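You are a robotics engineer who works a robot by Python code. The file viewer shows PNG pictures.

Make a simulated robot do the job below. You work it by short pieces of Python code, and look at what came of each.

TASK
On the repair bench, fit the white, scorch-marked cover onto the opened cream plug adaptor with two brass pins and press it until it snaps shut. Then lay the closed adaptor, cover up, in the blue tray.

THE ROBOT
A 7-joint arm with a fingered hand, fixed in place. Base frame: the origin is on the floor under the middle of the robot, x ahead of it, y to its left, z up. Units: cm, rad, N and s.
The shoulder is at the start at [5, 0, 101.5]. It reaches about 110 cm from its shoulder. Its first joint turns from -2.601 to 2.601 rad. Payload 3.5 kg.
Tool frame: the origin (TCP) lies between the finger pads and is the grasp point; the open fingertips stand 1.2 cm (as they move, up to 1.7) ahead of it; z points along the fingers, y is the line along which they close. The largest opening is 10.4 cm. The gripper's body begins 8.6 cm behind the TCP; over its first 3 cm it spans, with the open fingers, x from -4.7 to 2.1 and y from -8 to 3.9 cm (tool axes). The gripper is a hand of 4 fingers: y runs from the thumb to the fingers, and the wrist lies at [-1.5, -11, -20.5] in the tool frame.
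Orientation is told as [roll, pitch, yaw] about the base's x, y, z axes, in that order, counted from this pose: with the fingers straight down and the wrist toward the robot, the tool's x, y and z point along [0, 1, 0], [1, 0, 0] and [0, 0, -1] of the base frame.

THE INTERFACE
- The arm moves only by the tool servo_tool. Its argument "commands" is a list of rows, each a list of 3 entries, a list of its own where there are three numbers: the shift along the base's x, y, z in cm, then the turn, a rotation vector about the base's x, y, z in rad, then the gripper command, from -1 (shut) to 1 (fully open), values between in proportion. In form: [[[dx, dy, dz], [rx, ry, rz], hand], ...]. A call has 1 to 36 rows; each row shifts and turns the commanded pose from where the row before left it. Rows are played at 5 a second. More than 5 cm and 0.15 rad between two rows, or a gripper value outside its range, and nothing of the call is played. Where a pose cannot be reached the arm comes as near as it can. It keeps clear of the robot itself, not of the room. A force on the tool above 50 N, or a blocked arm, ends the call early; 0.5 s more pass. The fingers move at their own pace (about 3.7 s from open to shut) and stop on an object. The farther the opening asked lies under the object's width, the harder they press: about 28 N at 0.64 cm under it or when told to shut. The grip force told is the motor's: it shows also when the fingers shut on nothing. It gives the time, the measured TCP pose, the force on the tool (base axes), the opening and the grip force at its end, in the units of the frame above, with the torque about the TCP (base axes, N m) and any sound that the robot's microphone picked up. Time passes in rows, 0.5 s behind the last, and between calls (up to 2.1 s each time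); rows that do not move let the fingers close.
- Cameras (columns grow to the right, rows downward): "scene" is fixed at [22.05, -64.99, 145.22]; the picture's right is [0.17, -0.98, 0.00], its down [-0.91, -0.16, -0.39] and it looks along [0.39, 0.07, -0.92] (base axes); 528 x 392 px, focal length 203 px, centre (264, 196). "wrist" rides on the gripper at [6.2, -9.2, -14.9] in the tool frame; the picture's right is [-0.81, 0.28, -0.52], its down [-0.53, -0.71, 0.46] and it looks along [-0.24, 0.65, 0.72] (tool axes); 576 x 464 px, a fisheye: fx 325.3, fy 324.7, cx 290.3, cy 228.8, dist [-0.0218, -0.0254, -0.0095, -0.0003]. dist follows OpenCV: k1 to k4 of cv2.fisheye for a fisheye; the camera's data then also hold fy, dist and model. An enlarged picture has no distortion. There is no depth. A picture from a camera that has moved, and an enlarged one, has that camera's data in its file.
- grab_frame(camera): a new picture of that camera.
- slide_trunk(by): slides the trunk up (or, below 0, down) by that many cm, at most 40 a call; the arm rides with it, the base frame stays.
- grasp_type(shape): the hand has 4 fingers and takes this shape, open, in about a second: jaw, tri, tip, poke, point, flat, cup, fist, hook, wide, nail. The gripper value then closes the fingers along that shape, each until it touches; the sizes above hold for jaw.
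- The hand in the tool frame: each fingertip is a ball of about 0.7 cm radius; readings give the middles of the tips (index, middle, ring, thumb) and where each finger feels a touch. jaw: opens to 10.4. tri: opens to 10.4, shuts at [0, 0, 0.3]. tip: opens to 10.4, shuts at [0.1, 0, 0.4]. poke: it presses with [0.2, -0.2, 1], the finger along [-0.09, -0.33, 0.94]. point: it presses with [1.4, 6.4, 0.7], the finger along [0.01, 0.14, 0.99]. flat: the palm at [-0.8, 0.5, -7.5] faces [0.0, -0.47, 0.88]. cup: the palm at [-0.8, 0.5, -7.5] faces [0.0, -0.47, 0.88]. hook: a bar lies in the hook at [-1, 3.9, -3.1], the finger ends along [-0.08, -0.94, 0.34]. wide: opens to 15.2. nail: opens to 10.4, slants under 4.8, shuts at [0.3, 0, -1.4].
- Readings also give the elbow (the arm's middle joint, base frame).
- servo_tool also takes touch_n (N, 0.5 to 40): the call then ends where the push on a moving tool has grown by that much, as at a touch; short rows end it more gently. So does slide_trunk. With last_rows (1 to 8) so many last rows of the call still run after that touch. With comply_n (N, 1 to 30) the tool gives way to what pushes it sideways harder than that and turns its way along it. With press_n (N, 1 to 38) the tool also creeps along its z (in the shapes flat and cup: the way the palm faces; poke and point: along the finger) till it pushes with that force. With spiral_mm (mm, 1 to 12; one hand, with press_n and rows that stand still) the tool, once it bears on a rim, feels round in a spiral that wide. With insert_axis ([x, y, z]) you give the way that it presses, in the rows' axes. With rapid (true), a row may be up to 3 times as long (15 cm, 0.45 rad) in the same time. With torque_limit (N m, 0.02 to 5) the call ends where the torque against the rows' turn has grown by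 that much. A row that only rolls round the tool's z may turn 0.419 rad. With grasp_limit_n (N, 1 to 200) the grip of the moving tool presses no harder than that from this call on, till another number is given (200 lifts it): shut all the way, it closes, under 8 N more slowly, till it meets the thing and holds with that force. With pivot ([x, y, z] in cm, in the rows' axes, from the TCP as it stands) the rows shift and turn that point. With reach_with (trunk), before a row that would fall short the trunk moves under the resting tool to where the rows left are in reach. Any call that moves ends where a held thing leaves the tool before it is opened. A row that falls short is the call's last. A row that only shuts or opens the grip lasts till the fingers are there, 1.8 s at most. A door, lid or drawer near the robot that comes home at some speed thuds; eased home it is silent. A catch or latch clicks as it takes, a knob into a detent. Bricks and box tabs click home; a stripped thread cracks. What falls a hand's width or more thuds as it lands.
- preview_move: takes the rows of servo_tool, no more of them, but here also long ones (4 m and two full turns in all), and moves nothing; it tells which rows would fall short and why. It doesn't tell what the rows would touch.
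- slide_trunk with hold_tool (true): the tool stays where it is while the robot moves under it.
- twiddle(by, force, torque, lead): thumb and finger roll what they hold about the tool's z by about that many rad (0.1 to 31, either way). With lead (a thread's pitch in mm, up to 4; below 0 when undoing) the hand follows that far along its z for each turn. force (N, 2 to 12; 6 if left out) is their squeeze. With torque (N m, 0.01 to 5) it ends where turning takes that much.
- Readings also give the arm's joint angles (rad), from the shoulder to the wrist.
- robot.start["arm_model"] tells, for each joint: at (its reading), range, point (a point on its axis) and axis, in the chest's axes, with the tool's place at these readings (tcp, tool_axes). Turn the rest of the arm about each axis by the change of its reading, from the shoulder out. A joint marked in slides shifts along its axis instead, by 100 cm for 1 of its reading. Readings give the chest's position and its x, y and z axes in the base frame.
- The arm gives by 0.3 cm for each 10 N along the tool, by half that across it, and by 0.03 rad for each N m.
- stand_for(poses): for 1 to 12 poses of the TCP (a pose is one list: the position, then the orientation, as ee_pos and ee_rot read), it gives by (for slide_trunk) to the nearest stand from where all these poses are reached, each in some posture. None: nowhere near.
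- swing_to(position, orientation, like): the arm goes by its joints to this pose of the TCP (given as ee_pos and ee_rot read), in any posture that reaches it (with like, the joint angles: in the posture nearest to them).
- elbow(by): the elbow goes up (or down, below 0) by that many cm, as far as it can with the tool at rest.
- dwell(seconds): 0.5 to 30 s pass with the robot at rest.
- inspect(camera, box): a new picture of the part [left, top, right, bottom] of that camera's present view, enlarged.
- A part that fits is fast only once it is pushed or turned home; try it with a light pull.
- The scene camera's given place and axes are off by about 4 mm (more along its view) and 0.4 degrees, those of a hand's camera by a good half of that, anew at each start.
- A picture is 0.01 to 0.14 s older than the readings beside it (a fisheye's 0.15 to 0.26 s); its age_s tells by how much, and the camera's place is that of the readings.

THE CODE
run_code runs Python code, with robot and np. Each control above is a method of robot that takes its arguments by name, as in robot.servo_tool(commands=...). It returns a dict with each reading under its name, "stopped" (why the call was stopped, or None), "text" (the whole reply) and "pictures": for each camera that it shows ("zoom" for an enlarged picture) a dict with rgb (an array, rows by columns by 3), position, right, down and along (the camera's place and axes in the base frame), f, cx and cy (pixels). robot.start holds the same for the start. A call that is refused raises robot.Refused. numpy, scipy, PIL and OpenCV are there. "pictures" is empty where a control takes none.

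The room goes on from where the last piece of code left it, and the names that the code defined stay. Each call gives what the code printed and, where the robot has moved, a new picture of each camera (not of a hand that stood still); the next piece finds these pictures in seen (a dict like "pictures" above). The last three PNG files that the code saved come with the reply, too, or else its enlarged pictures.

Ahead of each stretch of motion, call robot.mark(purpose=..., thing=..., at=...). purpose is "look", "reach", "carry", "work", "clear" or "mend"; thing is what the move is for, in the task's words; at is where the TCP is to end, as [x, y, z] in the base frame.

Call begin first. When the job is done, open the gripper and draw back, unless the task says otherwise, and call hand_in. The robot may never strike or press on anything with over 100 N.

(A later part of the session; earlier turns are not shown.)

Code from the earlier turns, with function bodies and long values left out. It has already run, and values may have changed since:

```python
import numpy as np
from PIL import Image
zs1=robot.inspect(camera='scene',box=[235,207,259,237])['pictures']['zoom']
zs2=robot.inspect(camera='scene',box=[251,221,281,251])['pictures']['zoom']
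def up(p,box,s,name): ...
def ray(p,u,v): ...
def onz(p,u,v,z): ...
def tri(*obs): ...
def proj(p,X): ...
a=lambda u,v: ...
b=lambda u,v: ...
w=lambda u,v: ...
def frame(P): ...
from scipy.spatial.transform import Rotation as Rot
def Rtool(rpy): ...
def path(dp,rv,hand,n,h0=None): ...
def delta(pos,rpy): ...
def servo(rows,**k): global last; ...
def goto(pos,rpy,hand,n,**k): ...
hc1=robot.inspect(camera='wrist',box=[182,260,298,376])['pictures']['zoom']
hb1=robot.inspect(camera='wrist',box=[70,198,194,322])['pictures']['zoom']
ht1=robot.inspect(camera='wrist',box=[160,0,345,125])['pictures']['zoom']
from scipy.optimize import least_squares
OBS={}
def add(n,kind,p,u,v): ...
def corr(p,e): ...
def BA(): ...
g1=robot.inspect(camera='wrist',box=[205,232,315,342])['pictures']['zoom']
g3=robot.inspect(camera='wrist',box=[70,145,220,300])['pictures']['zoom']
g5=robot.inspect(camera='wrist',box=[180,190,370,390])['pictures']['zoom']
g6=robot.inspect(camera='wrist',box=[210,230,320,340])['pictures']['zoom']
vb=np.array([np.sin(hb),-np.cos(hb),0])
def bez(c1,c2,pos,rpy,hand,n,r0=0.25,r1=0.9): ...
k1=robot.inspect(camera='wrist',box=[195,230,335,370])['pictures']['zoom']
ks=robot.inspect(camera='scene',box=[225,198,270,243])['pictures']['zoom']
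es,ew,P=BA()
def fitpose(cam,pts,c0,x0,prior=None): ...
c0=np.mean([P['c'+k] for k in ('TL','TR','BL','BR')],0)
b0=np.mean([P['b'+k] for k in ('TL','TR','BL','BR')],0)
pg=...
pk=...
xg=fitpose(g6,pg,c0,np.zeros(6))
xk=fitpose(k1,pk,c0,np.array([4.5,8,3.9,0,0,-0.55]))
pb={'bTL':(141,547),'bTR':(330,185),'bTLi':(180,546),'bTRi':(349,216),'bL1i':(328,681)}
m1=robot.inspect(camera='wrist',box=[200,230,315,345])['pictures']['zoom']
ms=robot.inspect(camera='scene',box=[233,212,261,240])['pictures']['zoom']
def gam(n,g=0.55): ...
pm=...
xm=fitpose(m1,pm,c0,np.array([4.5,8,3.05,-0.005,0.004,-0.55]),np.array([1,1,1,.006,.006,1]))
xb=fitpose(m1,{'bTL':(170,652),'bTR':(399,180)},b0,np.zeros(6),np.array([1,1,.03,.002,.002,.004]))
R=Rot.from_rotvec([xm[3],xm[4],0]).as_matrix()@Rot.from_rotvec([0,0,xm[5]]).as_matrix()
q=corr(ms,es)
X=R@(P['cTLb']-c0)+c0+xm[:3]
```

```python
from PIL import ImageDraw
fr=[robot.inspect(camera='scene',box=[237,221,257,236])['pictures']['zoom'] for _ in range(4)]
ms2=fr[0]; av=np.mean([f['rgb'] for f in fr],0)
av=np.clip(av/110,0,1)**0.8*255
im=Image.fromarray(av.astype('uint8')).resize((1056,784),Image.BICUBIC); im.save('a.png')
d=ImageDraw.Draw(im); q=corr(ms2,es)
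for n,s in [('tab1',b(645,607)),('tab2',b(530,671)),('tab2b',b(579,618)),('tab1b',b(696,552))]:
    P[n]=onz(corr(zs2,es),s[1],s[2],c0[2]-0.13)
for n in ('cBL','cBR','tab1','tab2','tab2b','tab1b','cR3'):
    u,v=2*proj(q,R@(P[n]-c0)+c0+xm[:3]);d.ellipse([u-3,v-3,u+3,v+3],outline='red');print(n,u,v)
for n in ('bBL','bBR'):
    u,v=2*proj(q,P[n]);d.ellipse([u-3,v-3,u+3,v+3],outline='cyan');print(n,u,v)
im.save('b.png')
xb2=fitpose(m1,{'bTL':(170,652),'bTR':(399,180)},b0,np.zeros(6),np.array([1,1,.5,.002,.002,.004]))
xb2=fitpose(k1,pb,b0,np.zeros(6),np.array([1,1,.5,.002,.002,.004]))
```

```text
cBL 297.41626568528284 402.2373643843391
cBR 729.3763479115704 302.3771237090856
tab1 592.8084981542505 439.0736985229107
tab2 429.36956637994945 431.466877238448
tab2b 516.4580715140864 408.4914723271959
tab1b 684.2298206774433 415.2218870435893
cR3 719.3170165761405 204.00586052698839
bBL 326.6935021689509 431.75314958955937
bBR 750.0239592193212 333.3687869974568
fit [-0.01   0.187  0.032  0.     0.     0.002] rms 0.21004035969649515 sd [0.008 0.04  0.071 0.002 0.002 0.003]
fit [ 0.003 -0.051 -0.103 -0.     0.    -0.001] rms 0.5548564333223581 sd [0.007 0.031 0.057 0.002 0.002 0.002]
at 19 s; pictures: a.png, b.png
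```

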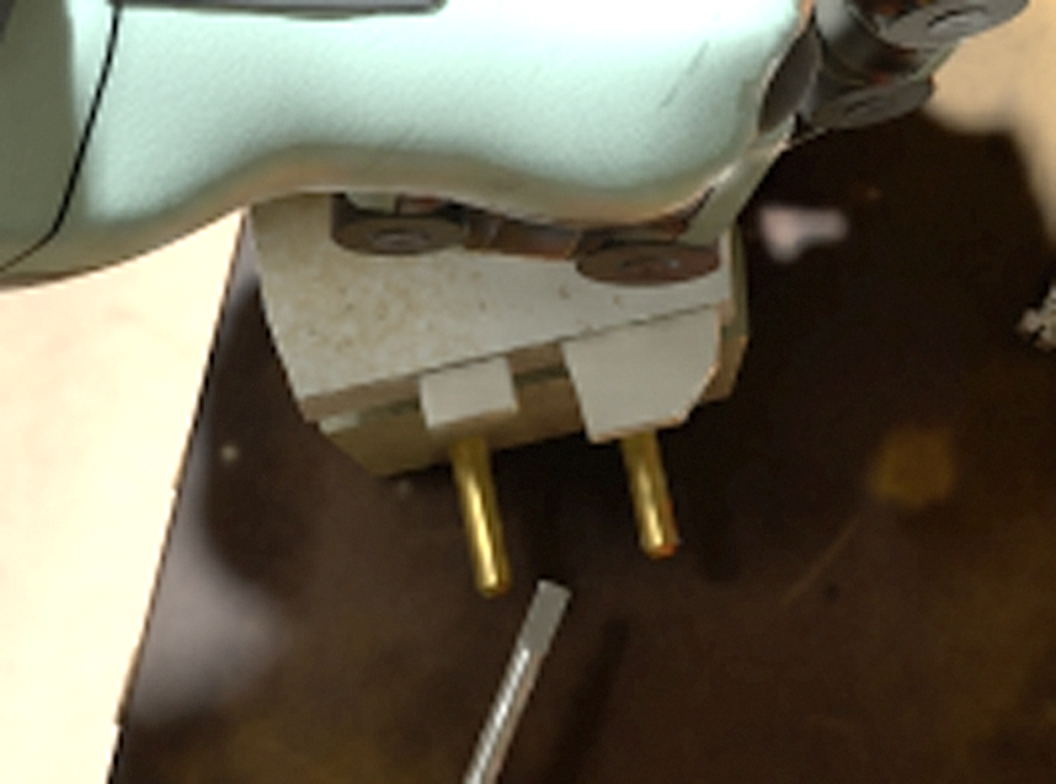

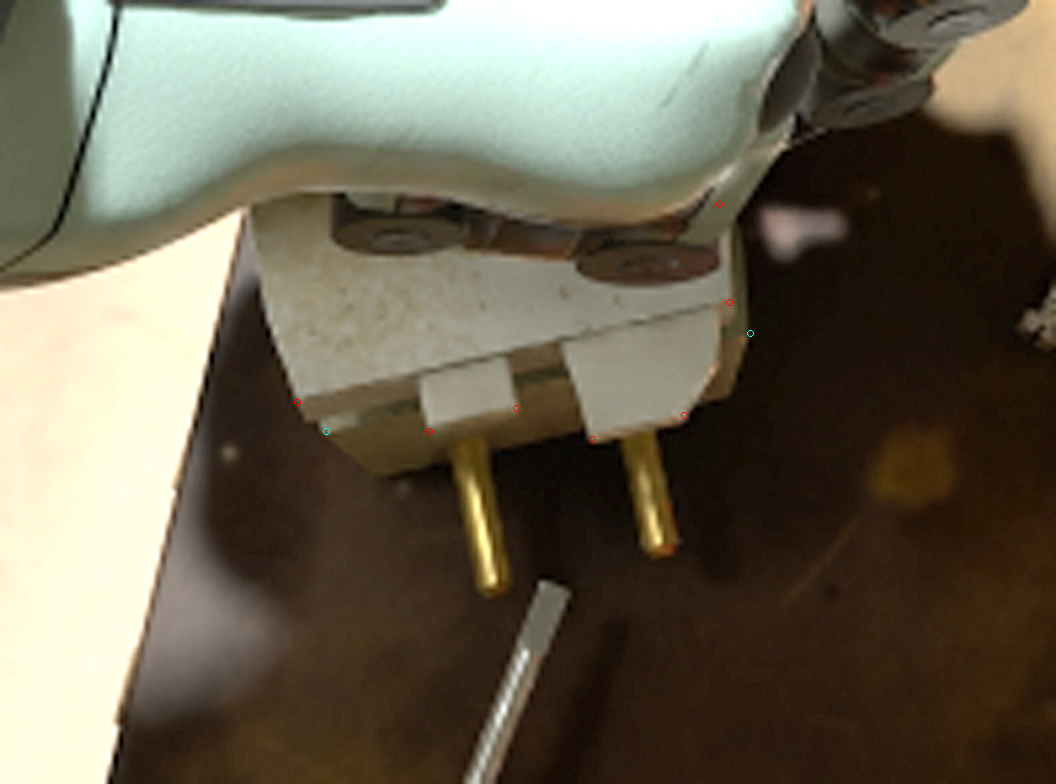

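```python
for kk,mm,gg in [((174,118),(186,94),None),((170,334),(190,373),None),((272,853),(335,1041),(216,662)),((47,461),(37,540),None),((84,492),(85,577),None),((229,227),(260,234),None)]:
    X=onz(corr(k1,ew),kk[0]/2,kk[1]/2,71.95);Y=onz(corr(m1,ew),mm[0]/2,mm[1]/2,71.95);print(X,Y,Y-X, None if gg is None else onz(corr(g3,ew),gg[0]/2,gg[1]/2,71.95))
print('pins start',[onz(corr(zs1,es),*a(u,v)[1:],72.7) for u,v in [(375,727),(512,693)]],onz(corr(zs1,es),*a(157,612)[1:],71.95))
print('pins now',[onz(corr(ms2,es),u/2,v/2,72.7) for u,v in [(496,597),(661,557)]],onz(corr(ms2,es),230/2,452/2,71.95))
# cover as seen by the scene camera at the earlier hover
Rk=Rot.from_rotvec([xk[3],xk[4],0]).as_matrix()@Rot.from_rotvec([0,0,xk[5]]).as_matrix()
av=np.clip(ks['rgb']/110,0,1)**0.8*255
im=Image.fromarray(av.astype('uint8')).crop((164,190,364,340)).resize((1000,750),Image.BICUBIC);d=ImageDraw.Draw(im);q=corr(ks,es)
for n in ('cBL','cBR','tab1','tab2','tab2b','tab1b','cR3'):
    u,v=5*(proj(q,Rk@(P[n]-c0)+c0+xk[:3])-[164,190]);d.ellipse([u-3,v-3,u+3,v+3],outline='red')
for n in ('bBL','bBR'):
    u,v=5*(proj(q,P[n])-[164,190]);d.ellipse([u-3,v-3,u+3,v+3],outline='cyan')
im.save('a.png')
m2=robot.inspect(camera='wrist',box=[200,230,315,345])['pictures']['zoom']
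print(m1['position'],m2['position'],m1['along'],m2['along']);up(m2,(0,0,576,576),2,'b.png')
```

```text
[ 46.49  -55.892  71.95 ] [ 46.526 -55.705  71.95 ] [0.035 0.187 0.   ] None
[ 44.858 -54.45   71.95 ] [ 44.855 -54.281  71.95 ] [-0.003  0.169  0.   ] None
[ 40.852 -52.178  71.95 ] [ 40.789 -52.019  71.95 ] [-0.063  0.16   0.   ] [ 40.819 -52.157  71.95 ]
[ 44.606 -52.819  71.95 ] [ 44.577 -52.632  71.95 ] [-0.029  0.187  0.   ] None
[ 44.201 -52.898  71.95 ] [ 44.183 -52.725  71.95 ] [-0.017  0.173  0.   ] None
[ 45.34  -55.604  71.95 ] [ 45.362 -55.43   71.95 ] [0.022 0.174 0.   ] None
pins start [array([ 36.143, -55.875,  72.7  ]), array([ 36.933, -57.641,  72.7  ])] [ 37.348 -52.428  71.95 ]
pins now [array([ 36.108, -55.866,  72.7  ]), array([ 36.874, -57.605,  72.7  ])] [ 37.362 -52.418  71.95 ]
[ 43.49 -43.92  91.41] [ 43.49 -43.92  91.41] [ 0.012 -0.684 -0.729] [ 0.012 -0.684 -0.729]
at 19 s; pictures: a.png, b.png
```

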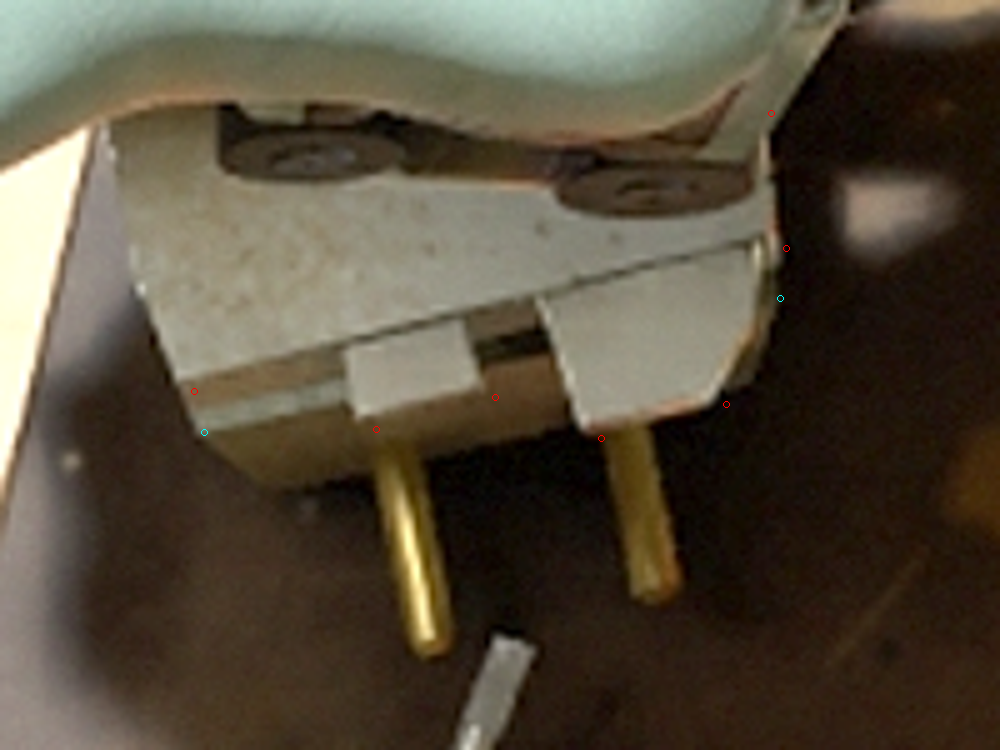

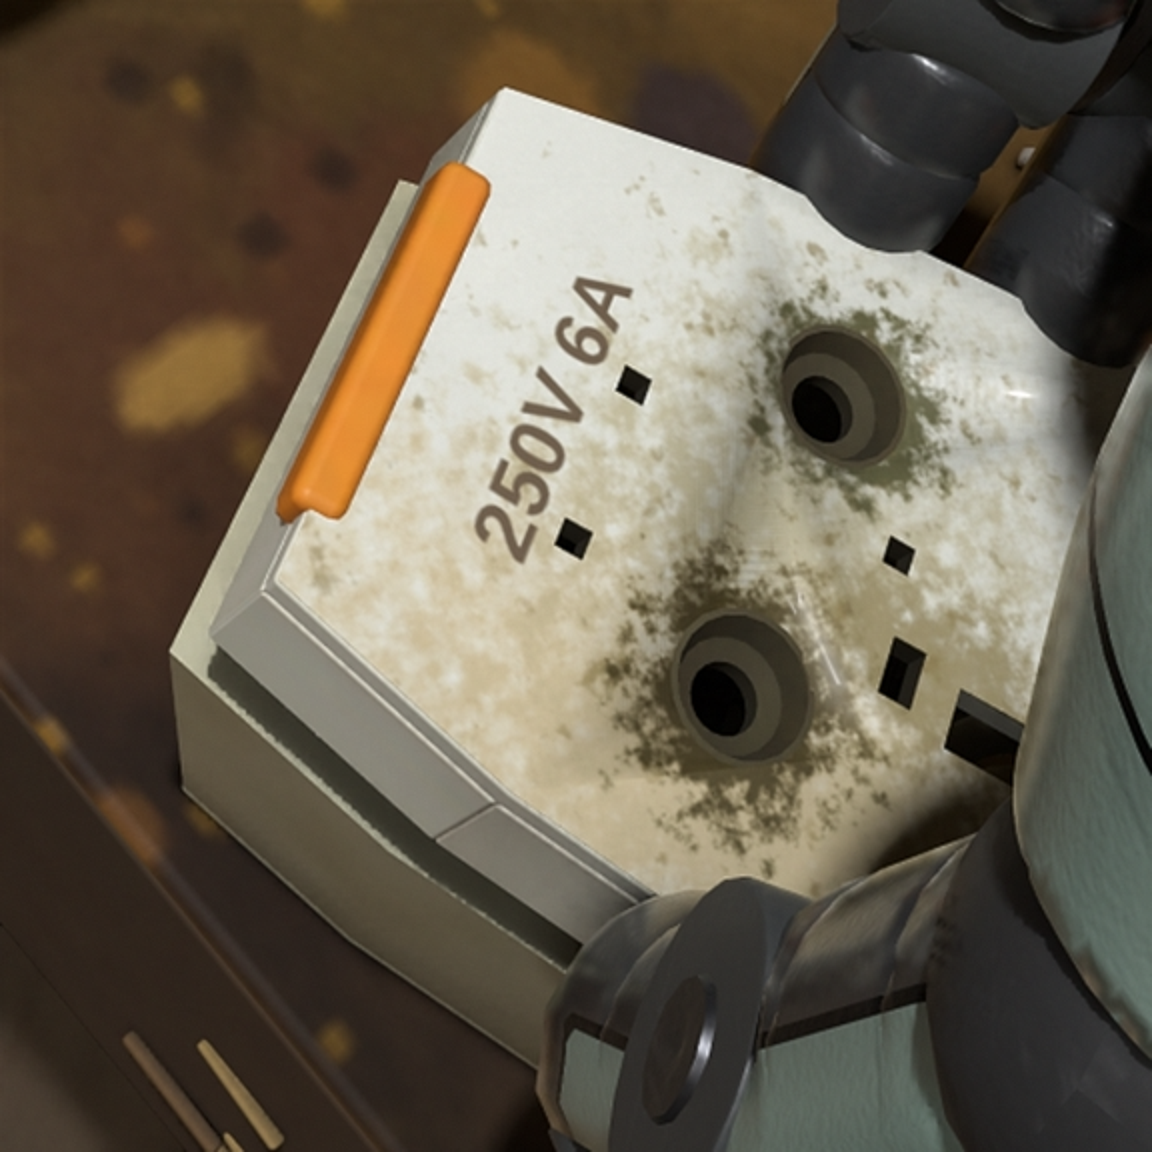

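```python
def key(p): return tuple(np.round(p['position'],2))
for n,hh in [('bTL',(170,652)),('bTR',(399,180))]: add(n,'w',m1,hh[0]/2,hh[1]/2)
for n,kk,mm,gg,hh in [('s1',(174,118),(186,94),None,(686,134)),('s2',(170,334),(190,373),None,None),('s3',(272,853),(335,1041),(216,662),(263,637)),('s4',(47,461),(37,540),None,None)]:
    add(n,'w',k1,kk[0]/2,kk[1]/2);add(n,'w',m1,mm[0]/2,mm[1]/2)
    if gg: add(n,'w',g3,gg[0]/2,gg[1]/2)
    if hh: add(n,'w',hb1,hh[0]/2,hh[1]/2)
add('s5','s',*a(157,612));add('s5','w',g3,244/2,1070/2);add('s5','w',hb1,287/2,1010/2)
add('bBL','s',ms2,324/2,434/2);add('bBR','s',ms2,747/2,335/2)
add('bBR','w',g6,34/2,72/2);add('bBR','w',g5,125.5,124.5);add('boss','w',g5,69.5,109.5);add('red','w',g5,314,99)
SC=[(m1,ms2,{'cBL':(299/2,400/2),'cBR':(731/2,298/2),'tab1':(590/2,443/2),'tab2':(426/2,434/2),'tab2b':(519/2,412/2),'tab1b':(686/2,419/2)}),
    (k1,ks,{n:(164+u/5,190+v/5) for n,(u,v) in {'cBL':(175,382),'cBR':(769,235),'tab1':(581,432),'tab2':(356,422),'tab2b':(483,389),'tab1b':(714,398)}.items()})]
def BA2():
    names=list(OBS)+['tab1','tab2','tab2b','tab1b']
    views=sorted({key(o[1]) for n in OBS for o in OBS[n] if o[0]=='w'}); nv=len(views)
    X0=np.array([tri(*[o[1:] for o in OBS[n]])[0] if n in OBS else P[n] for n in names])
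    for i,n in enumerate(names):
        if n in('s2','s4'): X0[i]=onz(*OBS[n][0][1:],72.1)
    tabs=dict([('tab1',b(645,607)),('tab2',b(530,671)),('tab2b',b(579,618)),('tab1b',b(696,552))])
    def cam(p,x):
        q=corr(p,x[6:12]); e=x[18+6*views.index(key(p)):][:6]; Rr=Rot.from_rotvec(e[3:]).as_matrix()
        tcp=q['position']+q['along']*18.2+q['down']*3.6
        q['position']=tcp+Rr@(q['position']-tcp)+e[:3]
        for k in('right','down','along'): q[k]=Rr@q[k]
        return q
    Mx=lambda q:np.array([q['right'],q['down'],q['along']]).T
    def held(x,view,X):
        xg=x[12:18]; Xg=Rot.from_rotvec(xg[3:]).as_matrix()@(X-c0)+c0+xg[:3]
        qg=cam(g6,x);q=cam(view,x)
        return q['position']+Mx(q)@np.linalg.solve(Mx(qg),Xg-qg['position'])
    def res(x):
        PP=dict(zip(names,x[18+6*nv:].reshape(-1,3)))
        r=[x[:6]/[.4,.4,.6,.007,.007,.007],x[6:12]/[.22,.22,.3,.004,.004,.004],x[12:18]/[1,1,.03,.005,.005,1],(x[18:18+6*nv].reshape(-1,6)/[.06,.06,.06,.003,.003,.003]).ravel()]
        cache={}
        for n in OBS:
            for k,p,u,v in OBS[n]:
                if id(p) not in cache: cache[id(p)]=corr(p,x[:6]) if k=='s' else cam(p,x)
                r.append((proj(cache[id(p)],PP[n])-[u,v])/((0.8 if k=='s' else 0.7)*(3 if n in('blue','orange','s2') else 1.5 if n[0]=='s' else 1)))
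        for n,s in tabs.items():
            r.append((proj(corr(zs2,x[:6]),PP[n])-s[1:])/0.8); r.append([(PP[n][2]-PP['cBL'][2]+0.13)/0.04])
        qg=cam(g6,x)
        for n,uv in pg.items(): r.append((proj(qg,held(x,g6,PP[n]))-np.array(uv)/2)/0.7)
        for view,sc,pts in SC:
            q=corr(sc,x[:6])
            for n,uv in pts.items(): r.append((proj(q,held(x,view,PP[n]))-uv)/(1.5 if sc is ms2 else 0.7))
        tz=np.array([PP[n][2] for n in('blue','orange','spot','s1','s2','s3','s4','s5')]); r.append((tz-tz.mean())/0.01); r.append([(tz.mean()-72.17)/0.1])
        bz=np.array([PP[n][2] for n in('bTL','bTR','bBL','bBR','bTLi','bTRi','bL1i')]); r.append((bz-bz.mean())/0.01)
        return np.concatenate(r)
    s=least_squares(res,np.r_[np.zeros(12),xg,np.zeros(6*nv),X0.ravel()],method='lm',max_nfev=2500)
    x=s.x;PP=dict(zip(names,x[18+6*nv:].reshape(-1,3)))
    print('rms',np.sqrt(np.mean(s.fun**2)),'es',x[:6],'ew',x[6:12],'xg',x[12:18]);print(views);print(x[18:18+6*nv].reshape(-1,6))
    for k in('TL','TR','BL','BR'): print(k,PP['b'+k]-held(x,m1,PP['c'+k]))
    print('TLb',PP['bTL']-held(x,m1,PP['cTLb']))
    return x,PP
x2,P2=BA2()
frame({k:P2['c'+k] for k in ('TL','TR','BL','BR')});frame({k:P2['b'+k] for k in ('TL','TR','BL','BR')});print(P2['s1'],P2['cTLb'])
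```

```text
rms 0.5854550101382425 es [ 0.213 -0.004  0.089 -0.004 -0.003  0.001] ew [ 0.056 -0.134  0.025 -0.002 -0.001  0.002] xg [-0.265 -0.001 -0.011  0.004  0.003  0.013]
[(np.float64(32.49), np.float64(-52.6), np.float64(88.31)), (np.float64(32.58), np.float64(-52.82), np.float64(94.64)), (np.float64(32.8), np.float64(-52.7), np.float64(88.8)), (np.float64(39.51), np.float64(-35.59), np.float64(111.87)), (np.float64(43.12), np.float64(-44.11), np.float64(92.07)), (np.float64(43.49), np.float64(-43.92), np.float64(91.41))]
[[ 0.059 -0.005 -0.045  0.005  0.002 -0.002]
 [ 0.015  0.019 -0.039 -0.004  0.001 -0.   ]
 [-0.046 -0.014  0.001 -0.001 -0.     0.001]
 [-0.007  0.006 -0.     0.    -0.    -0.001]
 [-0.011  0.096  0.105  0.001  0.     0.005]
 [-0.011 -0.096 -0.016 -0.001 -0.002 -0.004]]
TL [ 0.066 -0.068 -1.654]
TR [ 0.075 -0.062 -1.646]
BL [ 0.062 -0.098 -1.726]
BR [ 0.091 -0.092 -1.74 ]
TLb [ 0.076 -0.087 -0.711]
len 6.4701119468645665 wT 3.592172930685919 wB 4.775132301565159 centre [ 36.739 -62.866  73.23 ] ang 54.78911396505214 [np.float64(54.844791046673265), np.float64(54.82197098970917)]
len 6.475470714963848 wT 3.591090179432273 wB 4.782169549395208 centre [ 41.254 -54.841  74.655] ang 23.265169478568883 [np.float64(23.22324385704168), np.float64(23.37613161023836)]
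[ 46.586 -55.915  72.159] [ 37.122 -59.174  72.262]
at 19 s; pictures: none, as the robot has not moved
```

```python
rows=[[[0.07,-0.08,-0.2],(0.007*vb).tolist(),-1]]+[[[0,0,-0.1],[0,0,0],-1]]*8
servo(rows,touch_n=4)
def look():
    global m1_,ms_
    m1_=robot.inspect(camera='wrist',box=[200,230,315,345])['pictures']['zoom']
    fr=[robot.inspect(camera='scene',box=[237,221,257,236])['pictures']['zoom'] for _ in range(2)]
    ms_=fr[0]; av=np.clip(np.mean([f['rgb'] for f in fr],0)/110,0,1)**0.8*255
    up(m1_,(0,0,576,576),2,'a.png');Image.fromarray(av.astype('uint8')).resize((1056,784),Image.BICUBIC).save('b.png')
look()
```

```text
t: 20.4
ee_pos: [41.21, -54.89, 75.81]
ee_rot: [-0.009, 0.012, -1.18]
ft_force: [-0.5, -0.4, 1.5]
wrist_torque: [-0.04, -0.01, 0.02]
grip_width: 4.23
finger_force: 16.0
shape: tri
fingertips: [[0.87, 2.68, 0.43], [-0.78, 2.88, 0.38], [-2.42, -0.45, -6.52], [0.06, -2.96, 0.34]]
touch: [[0.85, 2.18, 0.46], [-0.9, 2.39, 0.42], -, [0.02, -2.48, 0.26]]
joint angles: [0.974, 1.48, 0.065, 0.086, -0.171, -0.864, 0.272]
elbow: [30.13, -37.46, 97.3]
joints allow a turn about the tool's z of: [2.094, -2.443]
trunk travel left (down, up): [-50.0, 21.0]
chest position: [-0.15, 0.0, 101.39]
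chest axes: [[1.0, 0.0, 0.0008], [0.0, 1.0, 0.0002], [-0.0008, -0.0002, 1.0]]
stopped in row 7: the force on the tool changed by as much as was asked; the commanded pose now lies on the row's line, as far along as the tool got
at 20 s; pictures: scene, wrist, a.png, b.png
```

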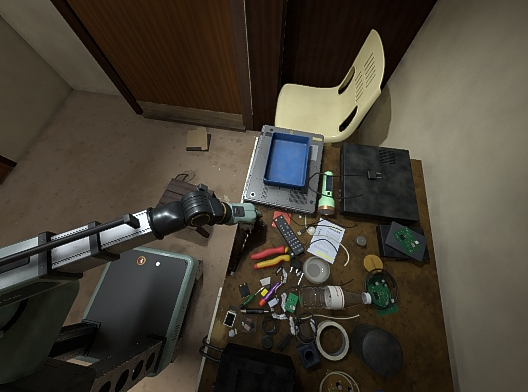

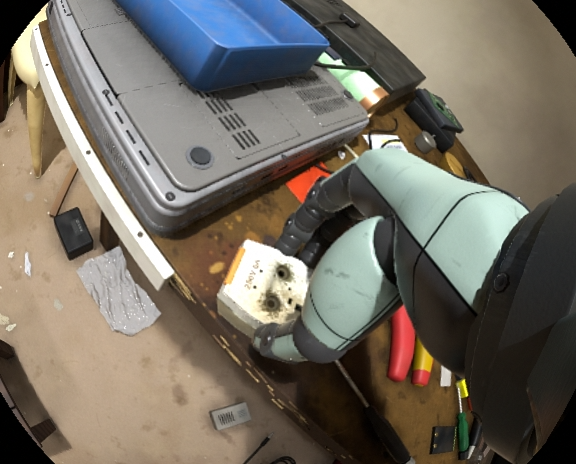

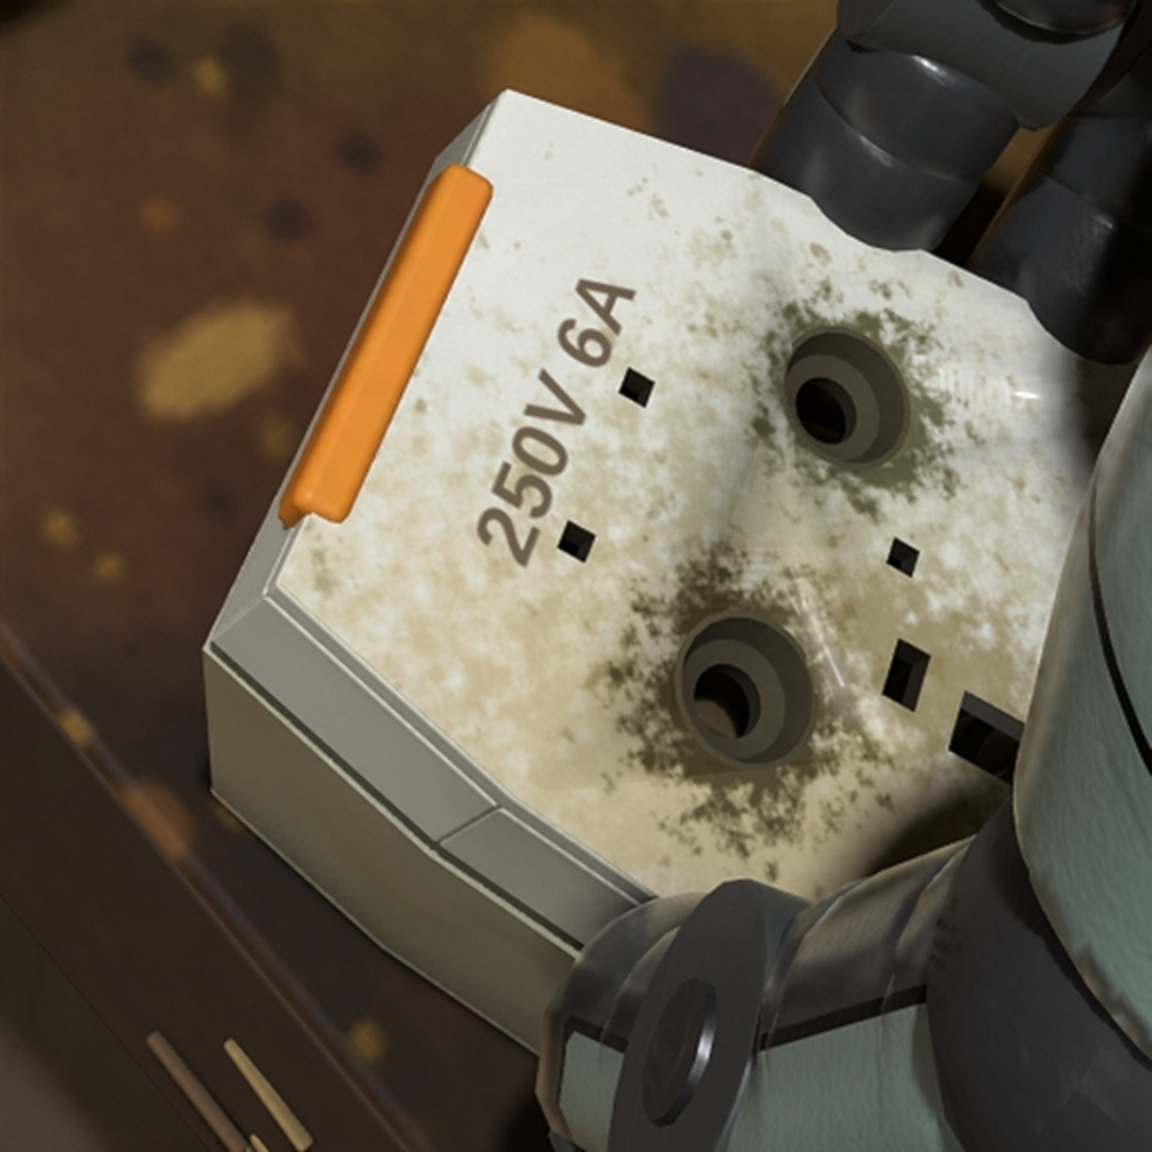

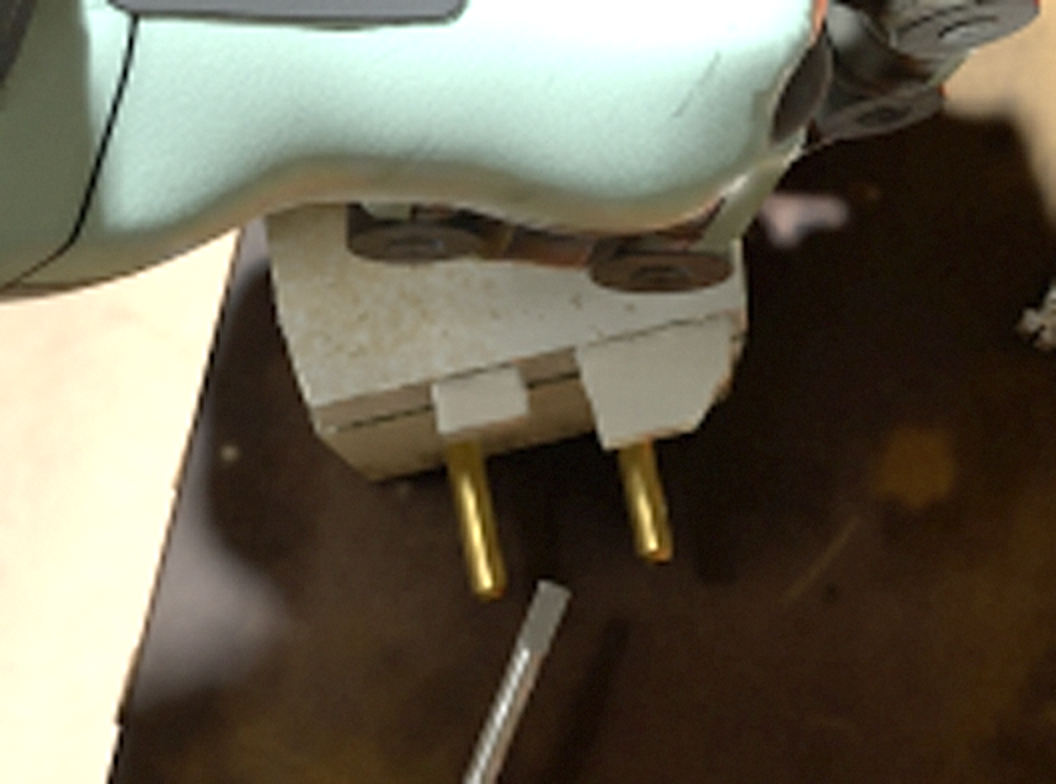

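```python
robot.mark(purpose='work',thing='white scorch-marked cover',at=[41.2,-54.9,75.65])
servo([[[0,0,0],[0,0,0],-1]]*8,press_n=22,grasp_limit_n=24)
look()
```

```text
t: 22.4
ee_pos: [41.03, -54.89, 75.5]
ee_rot: [-0.007, 0.003, -1.177]
ft_force: [0.2, 0.5, 21.6]
mean force: [0.17, 0.11, 15.58]
wrist_torque: [-0.07, -0.01, 0.01]
grip_width: 4.0
finger_force: 24.1
shape: tri
fingertips: [[0.91, 2.62, 0.4], [-0.9, 2.76, 0.39], [-2.42, -0.45, -6.52], [0.06, -2.96, 0.34]]
touch: [[0.89, 2.18, 0.42], [-0.92, 2.35, 0.42], -, [-0.09, -2.63, 0.34]]
joint angles: [0.974, 1.471, 0.065, 0.086, -0.173, -0.848, 0.274]
elbow: [30.11, -37.22, 96.86]
joints allow a turn about the tool's z of: [2.094, -2.618]
trunk travel left (down, up): [-50.0, 21.0]
chest position: [-0.11, 0.1, 101.4]
chest axes: [[1.0, 0.0, 0.0015], [0.0, 1.0, -0.0009], [-0.0015, 0.0009, 1.0]]
heard: snap
at 22 s; pictures: scene, wrist, a.png, b.png
```

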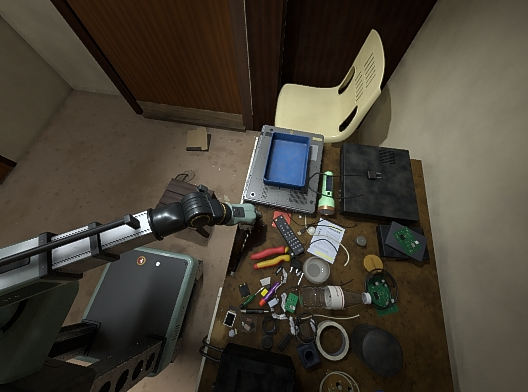

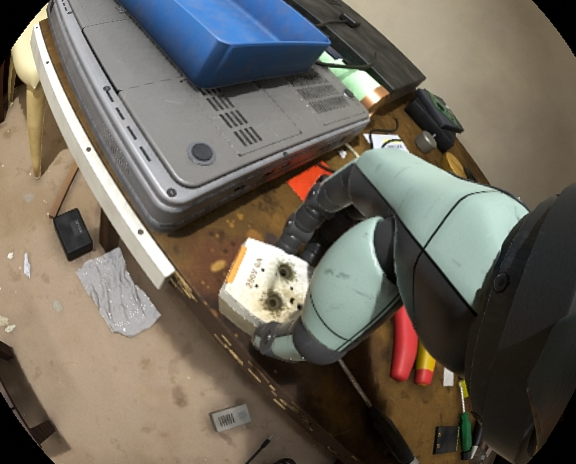

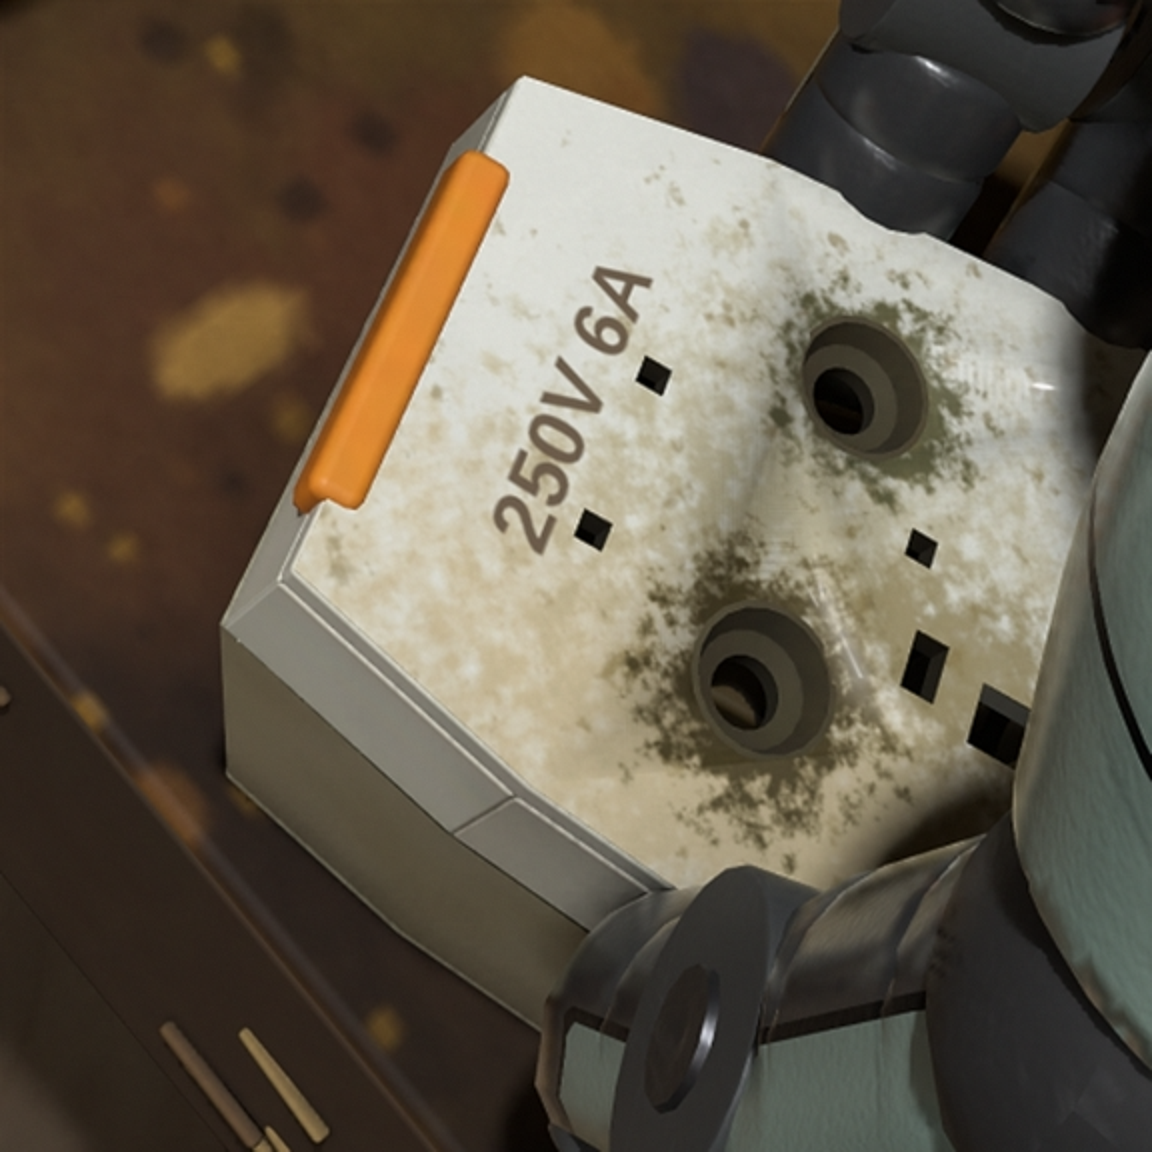

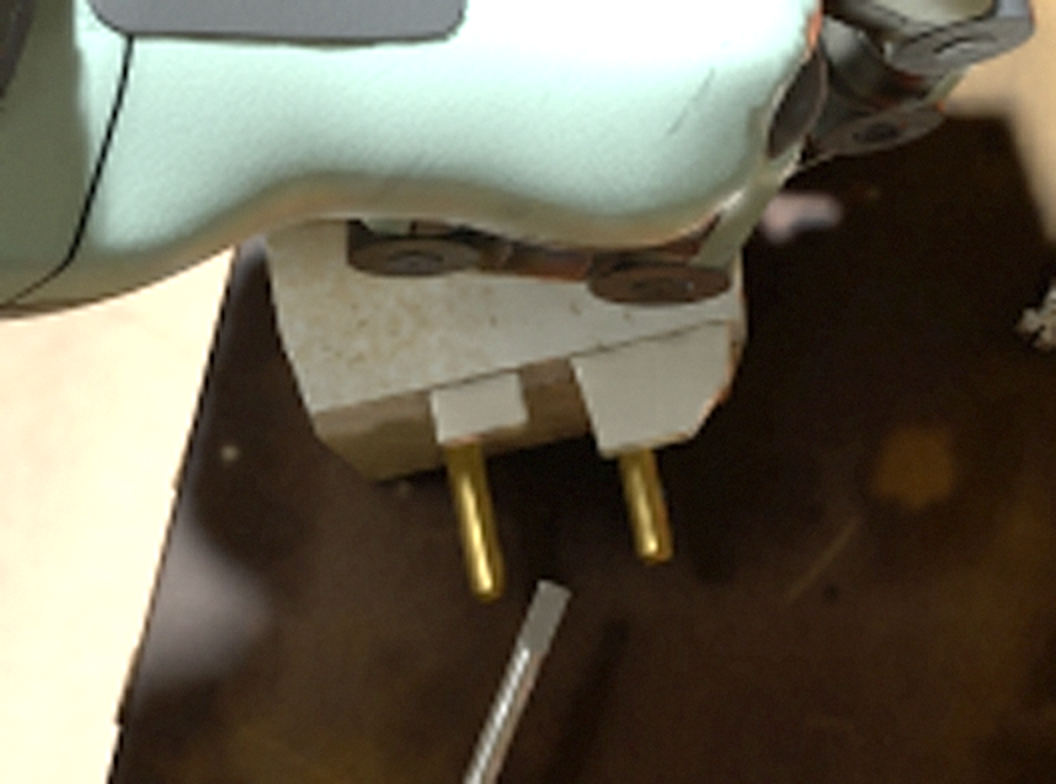

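```python
es,ew=x2[:6],x2[6:12]
ts=robot.inspect(camera='scene',box=[248,125,328,200])['pictures']['zoom']
tw=robot.inspect(camera='wrist',box=[130,0,345,130])['pictures']['zoom']
up(ts,(0,0,528,392),2,'a.png');up(tw,(0,0,576,576),2,'b.png');up(ht1,(0,0,576,576),2,'c.png')
```

```text
at 22 s; pictures: a.png, b.png, c.png
```

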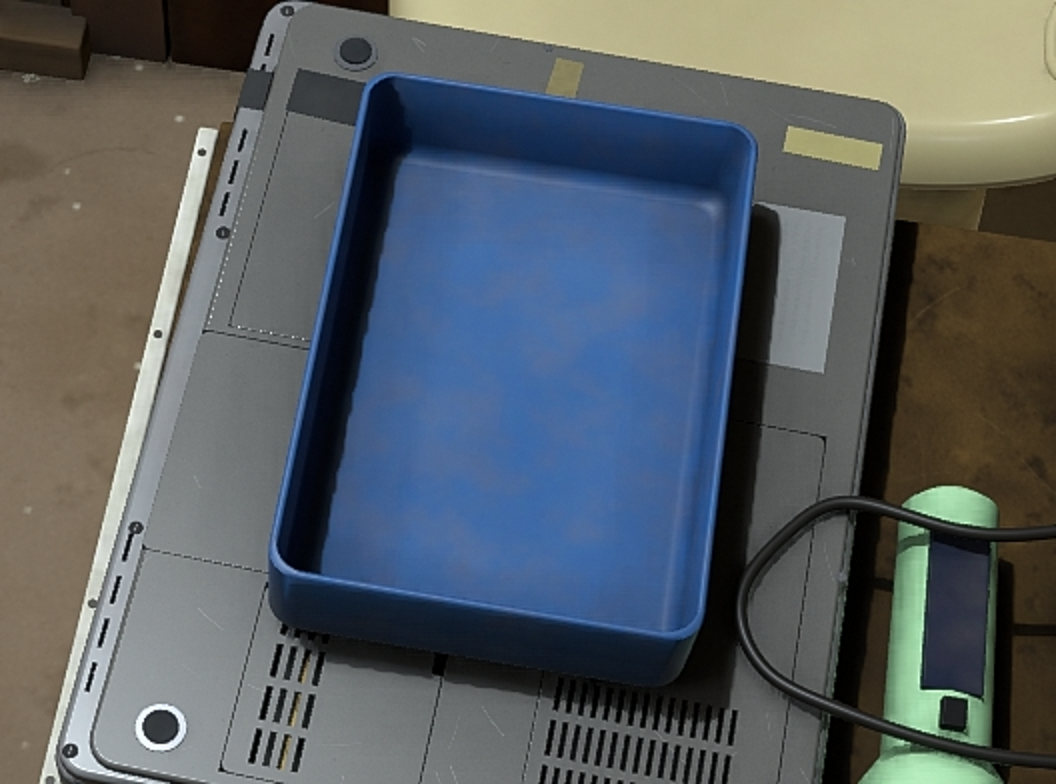

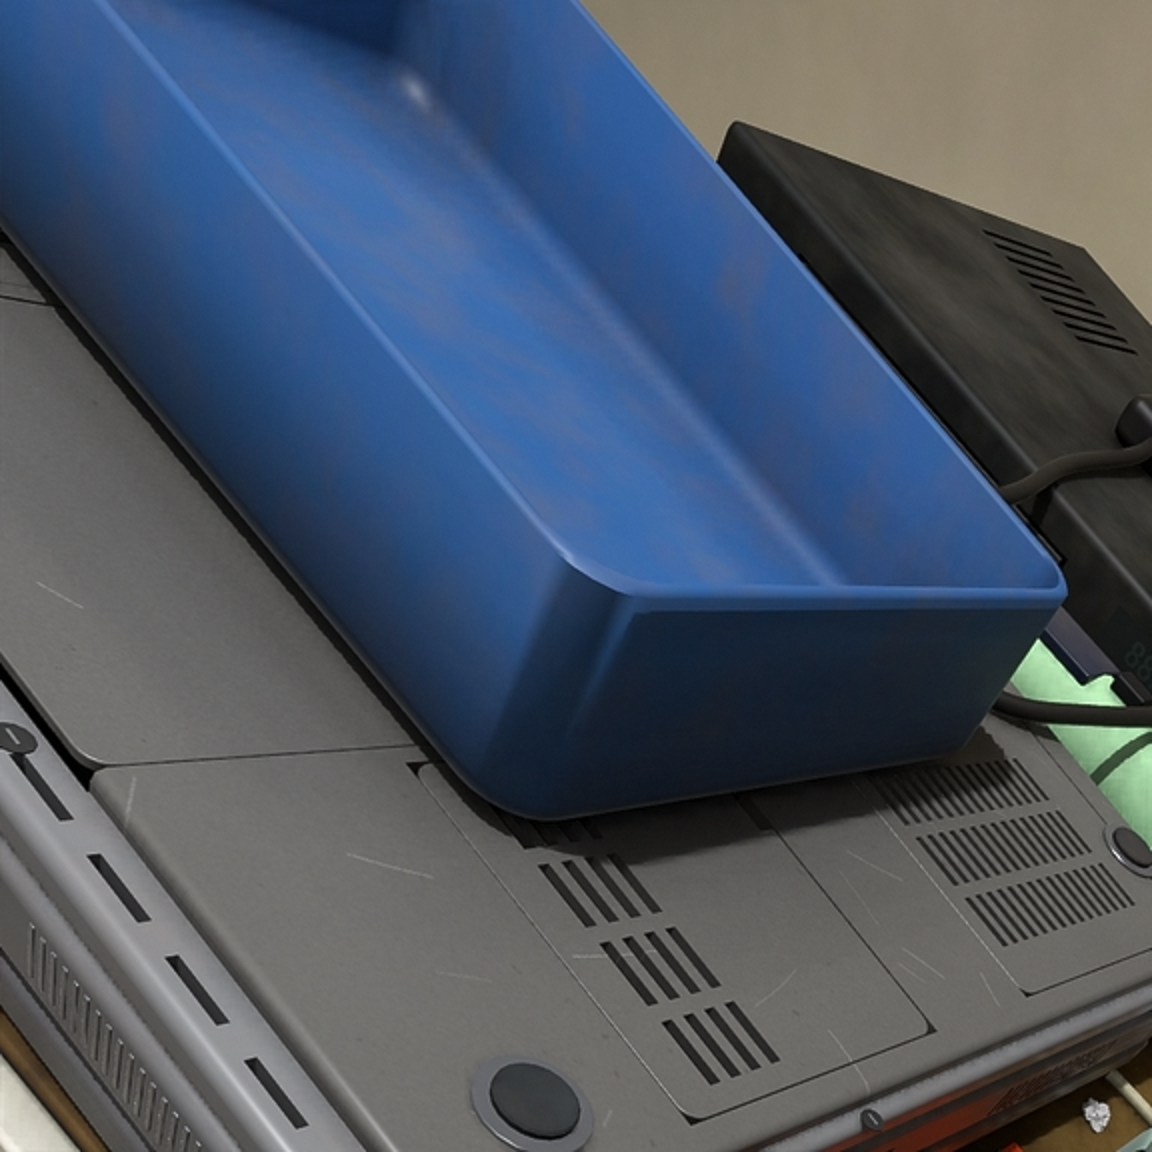

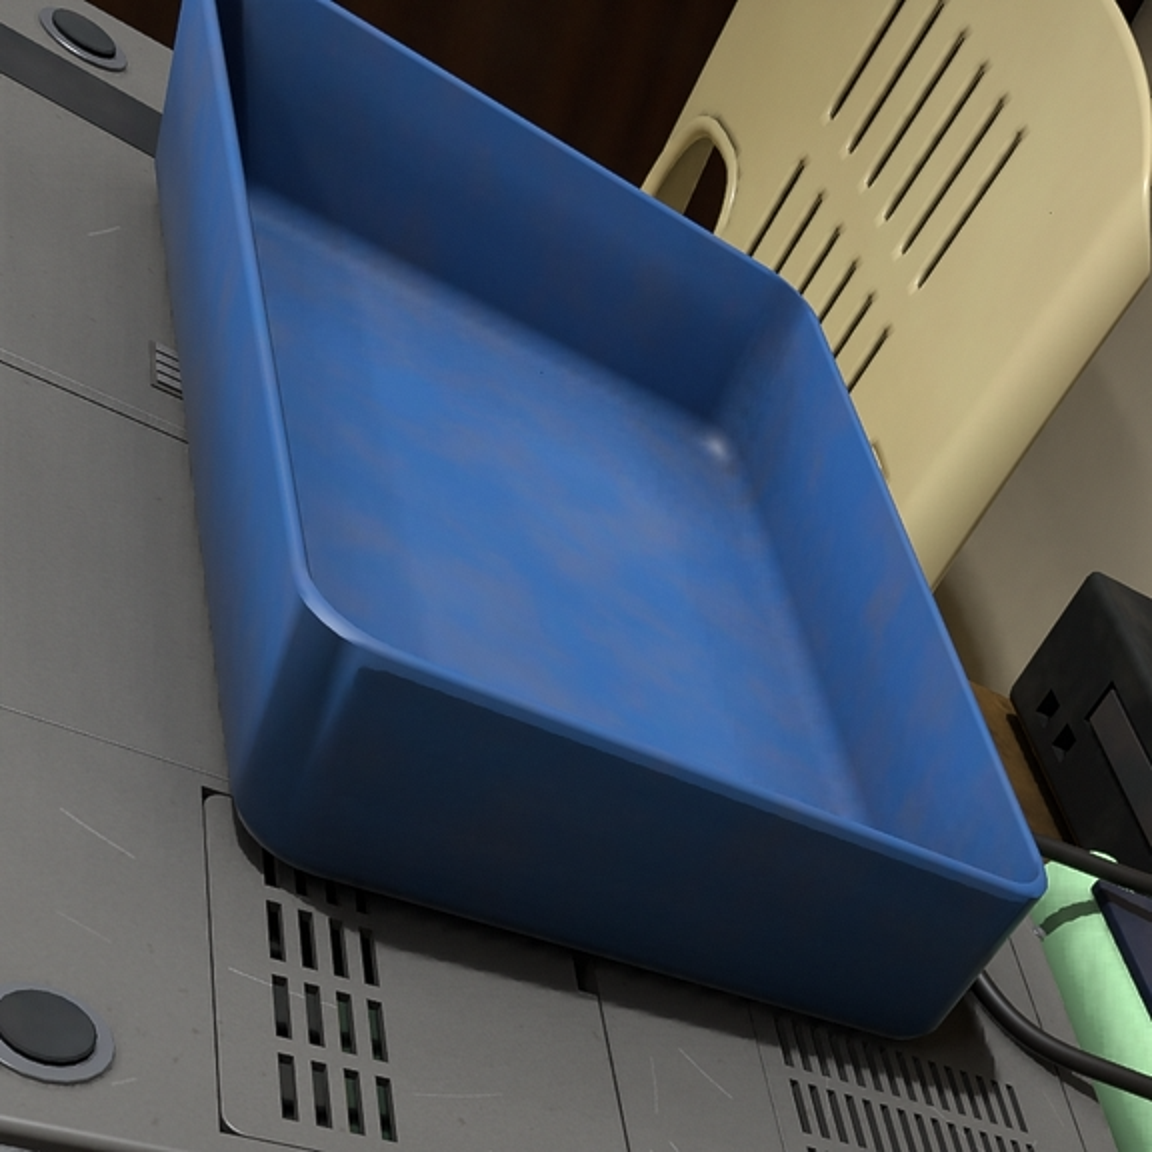

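```python
TS,TW,TH=corr(ts,es),corr(tw,ew),corr(ht1,ew)
T={}
for n,s,w_,h in [('NL',(279,566),(590,575),(322,615)),('NR',(692,633),(1062,590),(1038,888)),('FR',(748,131),None,(795,290)),('foot',(161,724),(534,1099),(45,1026)),('notch',(440,675),(768,829),(590,992)),('farfoot',(355,50),None,(85,33))]:
    o=[(TS,s[0]/2,s[1]/2),(TH,h[0]/2,h[1]/2)]+([(TW,w_[0]/2,w_[1]/2)] if w_ else [])
    T[n],e=tri(*o);print(n,T[n],e)
T['FL']=onz(TS,372/2,79/2,T['NL'][2]);tc=np.mean([T[k] for k in('NL','NR','FR','FL')],0);print(T['FL'],tc)
robot.mark(purpose='work',thing='white scorch-marked cover (light pull to check the snap)',at=[41.1,-54.9,77.2])
servo([[[0,0,0.5],[0,0,0],-1]]*5+[[[0,0,0],[0,0,0],-1]]*0,grasp_limit_n=18)
look()
```

```text
NL [ 55.434 -59.143  80.887] [0.09, 0.1, 0.05]
NR [ 55.343 -73.339  80.733] [0.03, 0.12, 0.11]
FR [ 76.457 -73.36   80.902] [0.0, 0.0]
foot [ 50.638 -55.797  76.578] [0.05, 0.01, 0.05]
notch [ 54.365 -65.201  76.361] [0.01, 0.05, 0.06]
farfoot [ 81.444 -57.809  76.585] [0.04, 0.04]
[ 76.479 -59.089  80.887] [ 65.928 -66.233  80.852]
t: 23.8
ee_pos: [41.09, -54.87, 77.0]
ee_rot: [-0.01, 0.011, -1.18]
ft_force: [-0.8, 0.0, -1.0]
wrist_torque: [-0.01, 0.02, -0.03]
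grip_width: 4.0
finger_force: 17.8
shape: tri
fingertips: [[0.78, 2.62, 0.4], [-0.71, 2.78, 0.47], [-2.42, -0.45, -6.52], [0.0, -3.08, 0.26]]
touch: [[0.84, 2.15, 0.43], [-0.98, 2.37, 0.48], -, [-0.01, -2.62, 0.25]]
joint angles: [0.974, 1.503, 0.065, 0.086, -0.168, -0.887, 0.267]
elbow: [30.21, -37.06, 98.4]
joints allow a turn about the tool's z of: [2.094, -2.443]
trunk travel left (down, up): [-50.0, 21.0]
chest position: [0.03, -0.04, 101.42]
chest axes: [[1.0, 0.0, 0.0006], [0.0, 1.0, 0.0003], [-0.0006, -0.0003, 1.0]]
at 24 s; pictures: scene, wrist, a.png, b.png
```

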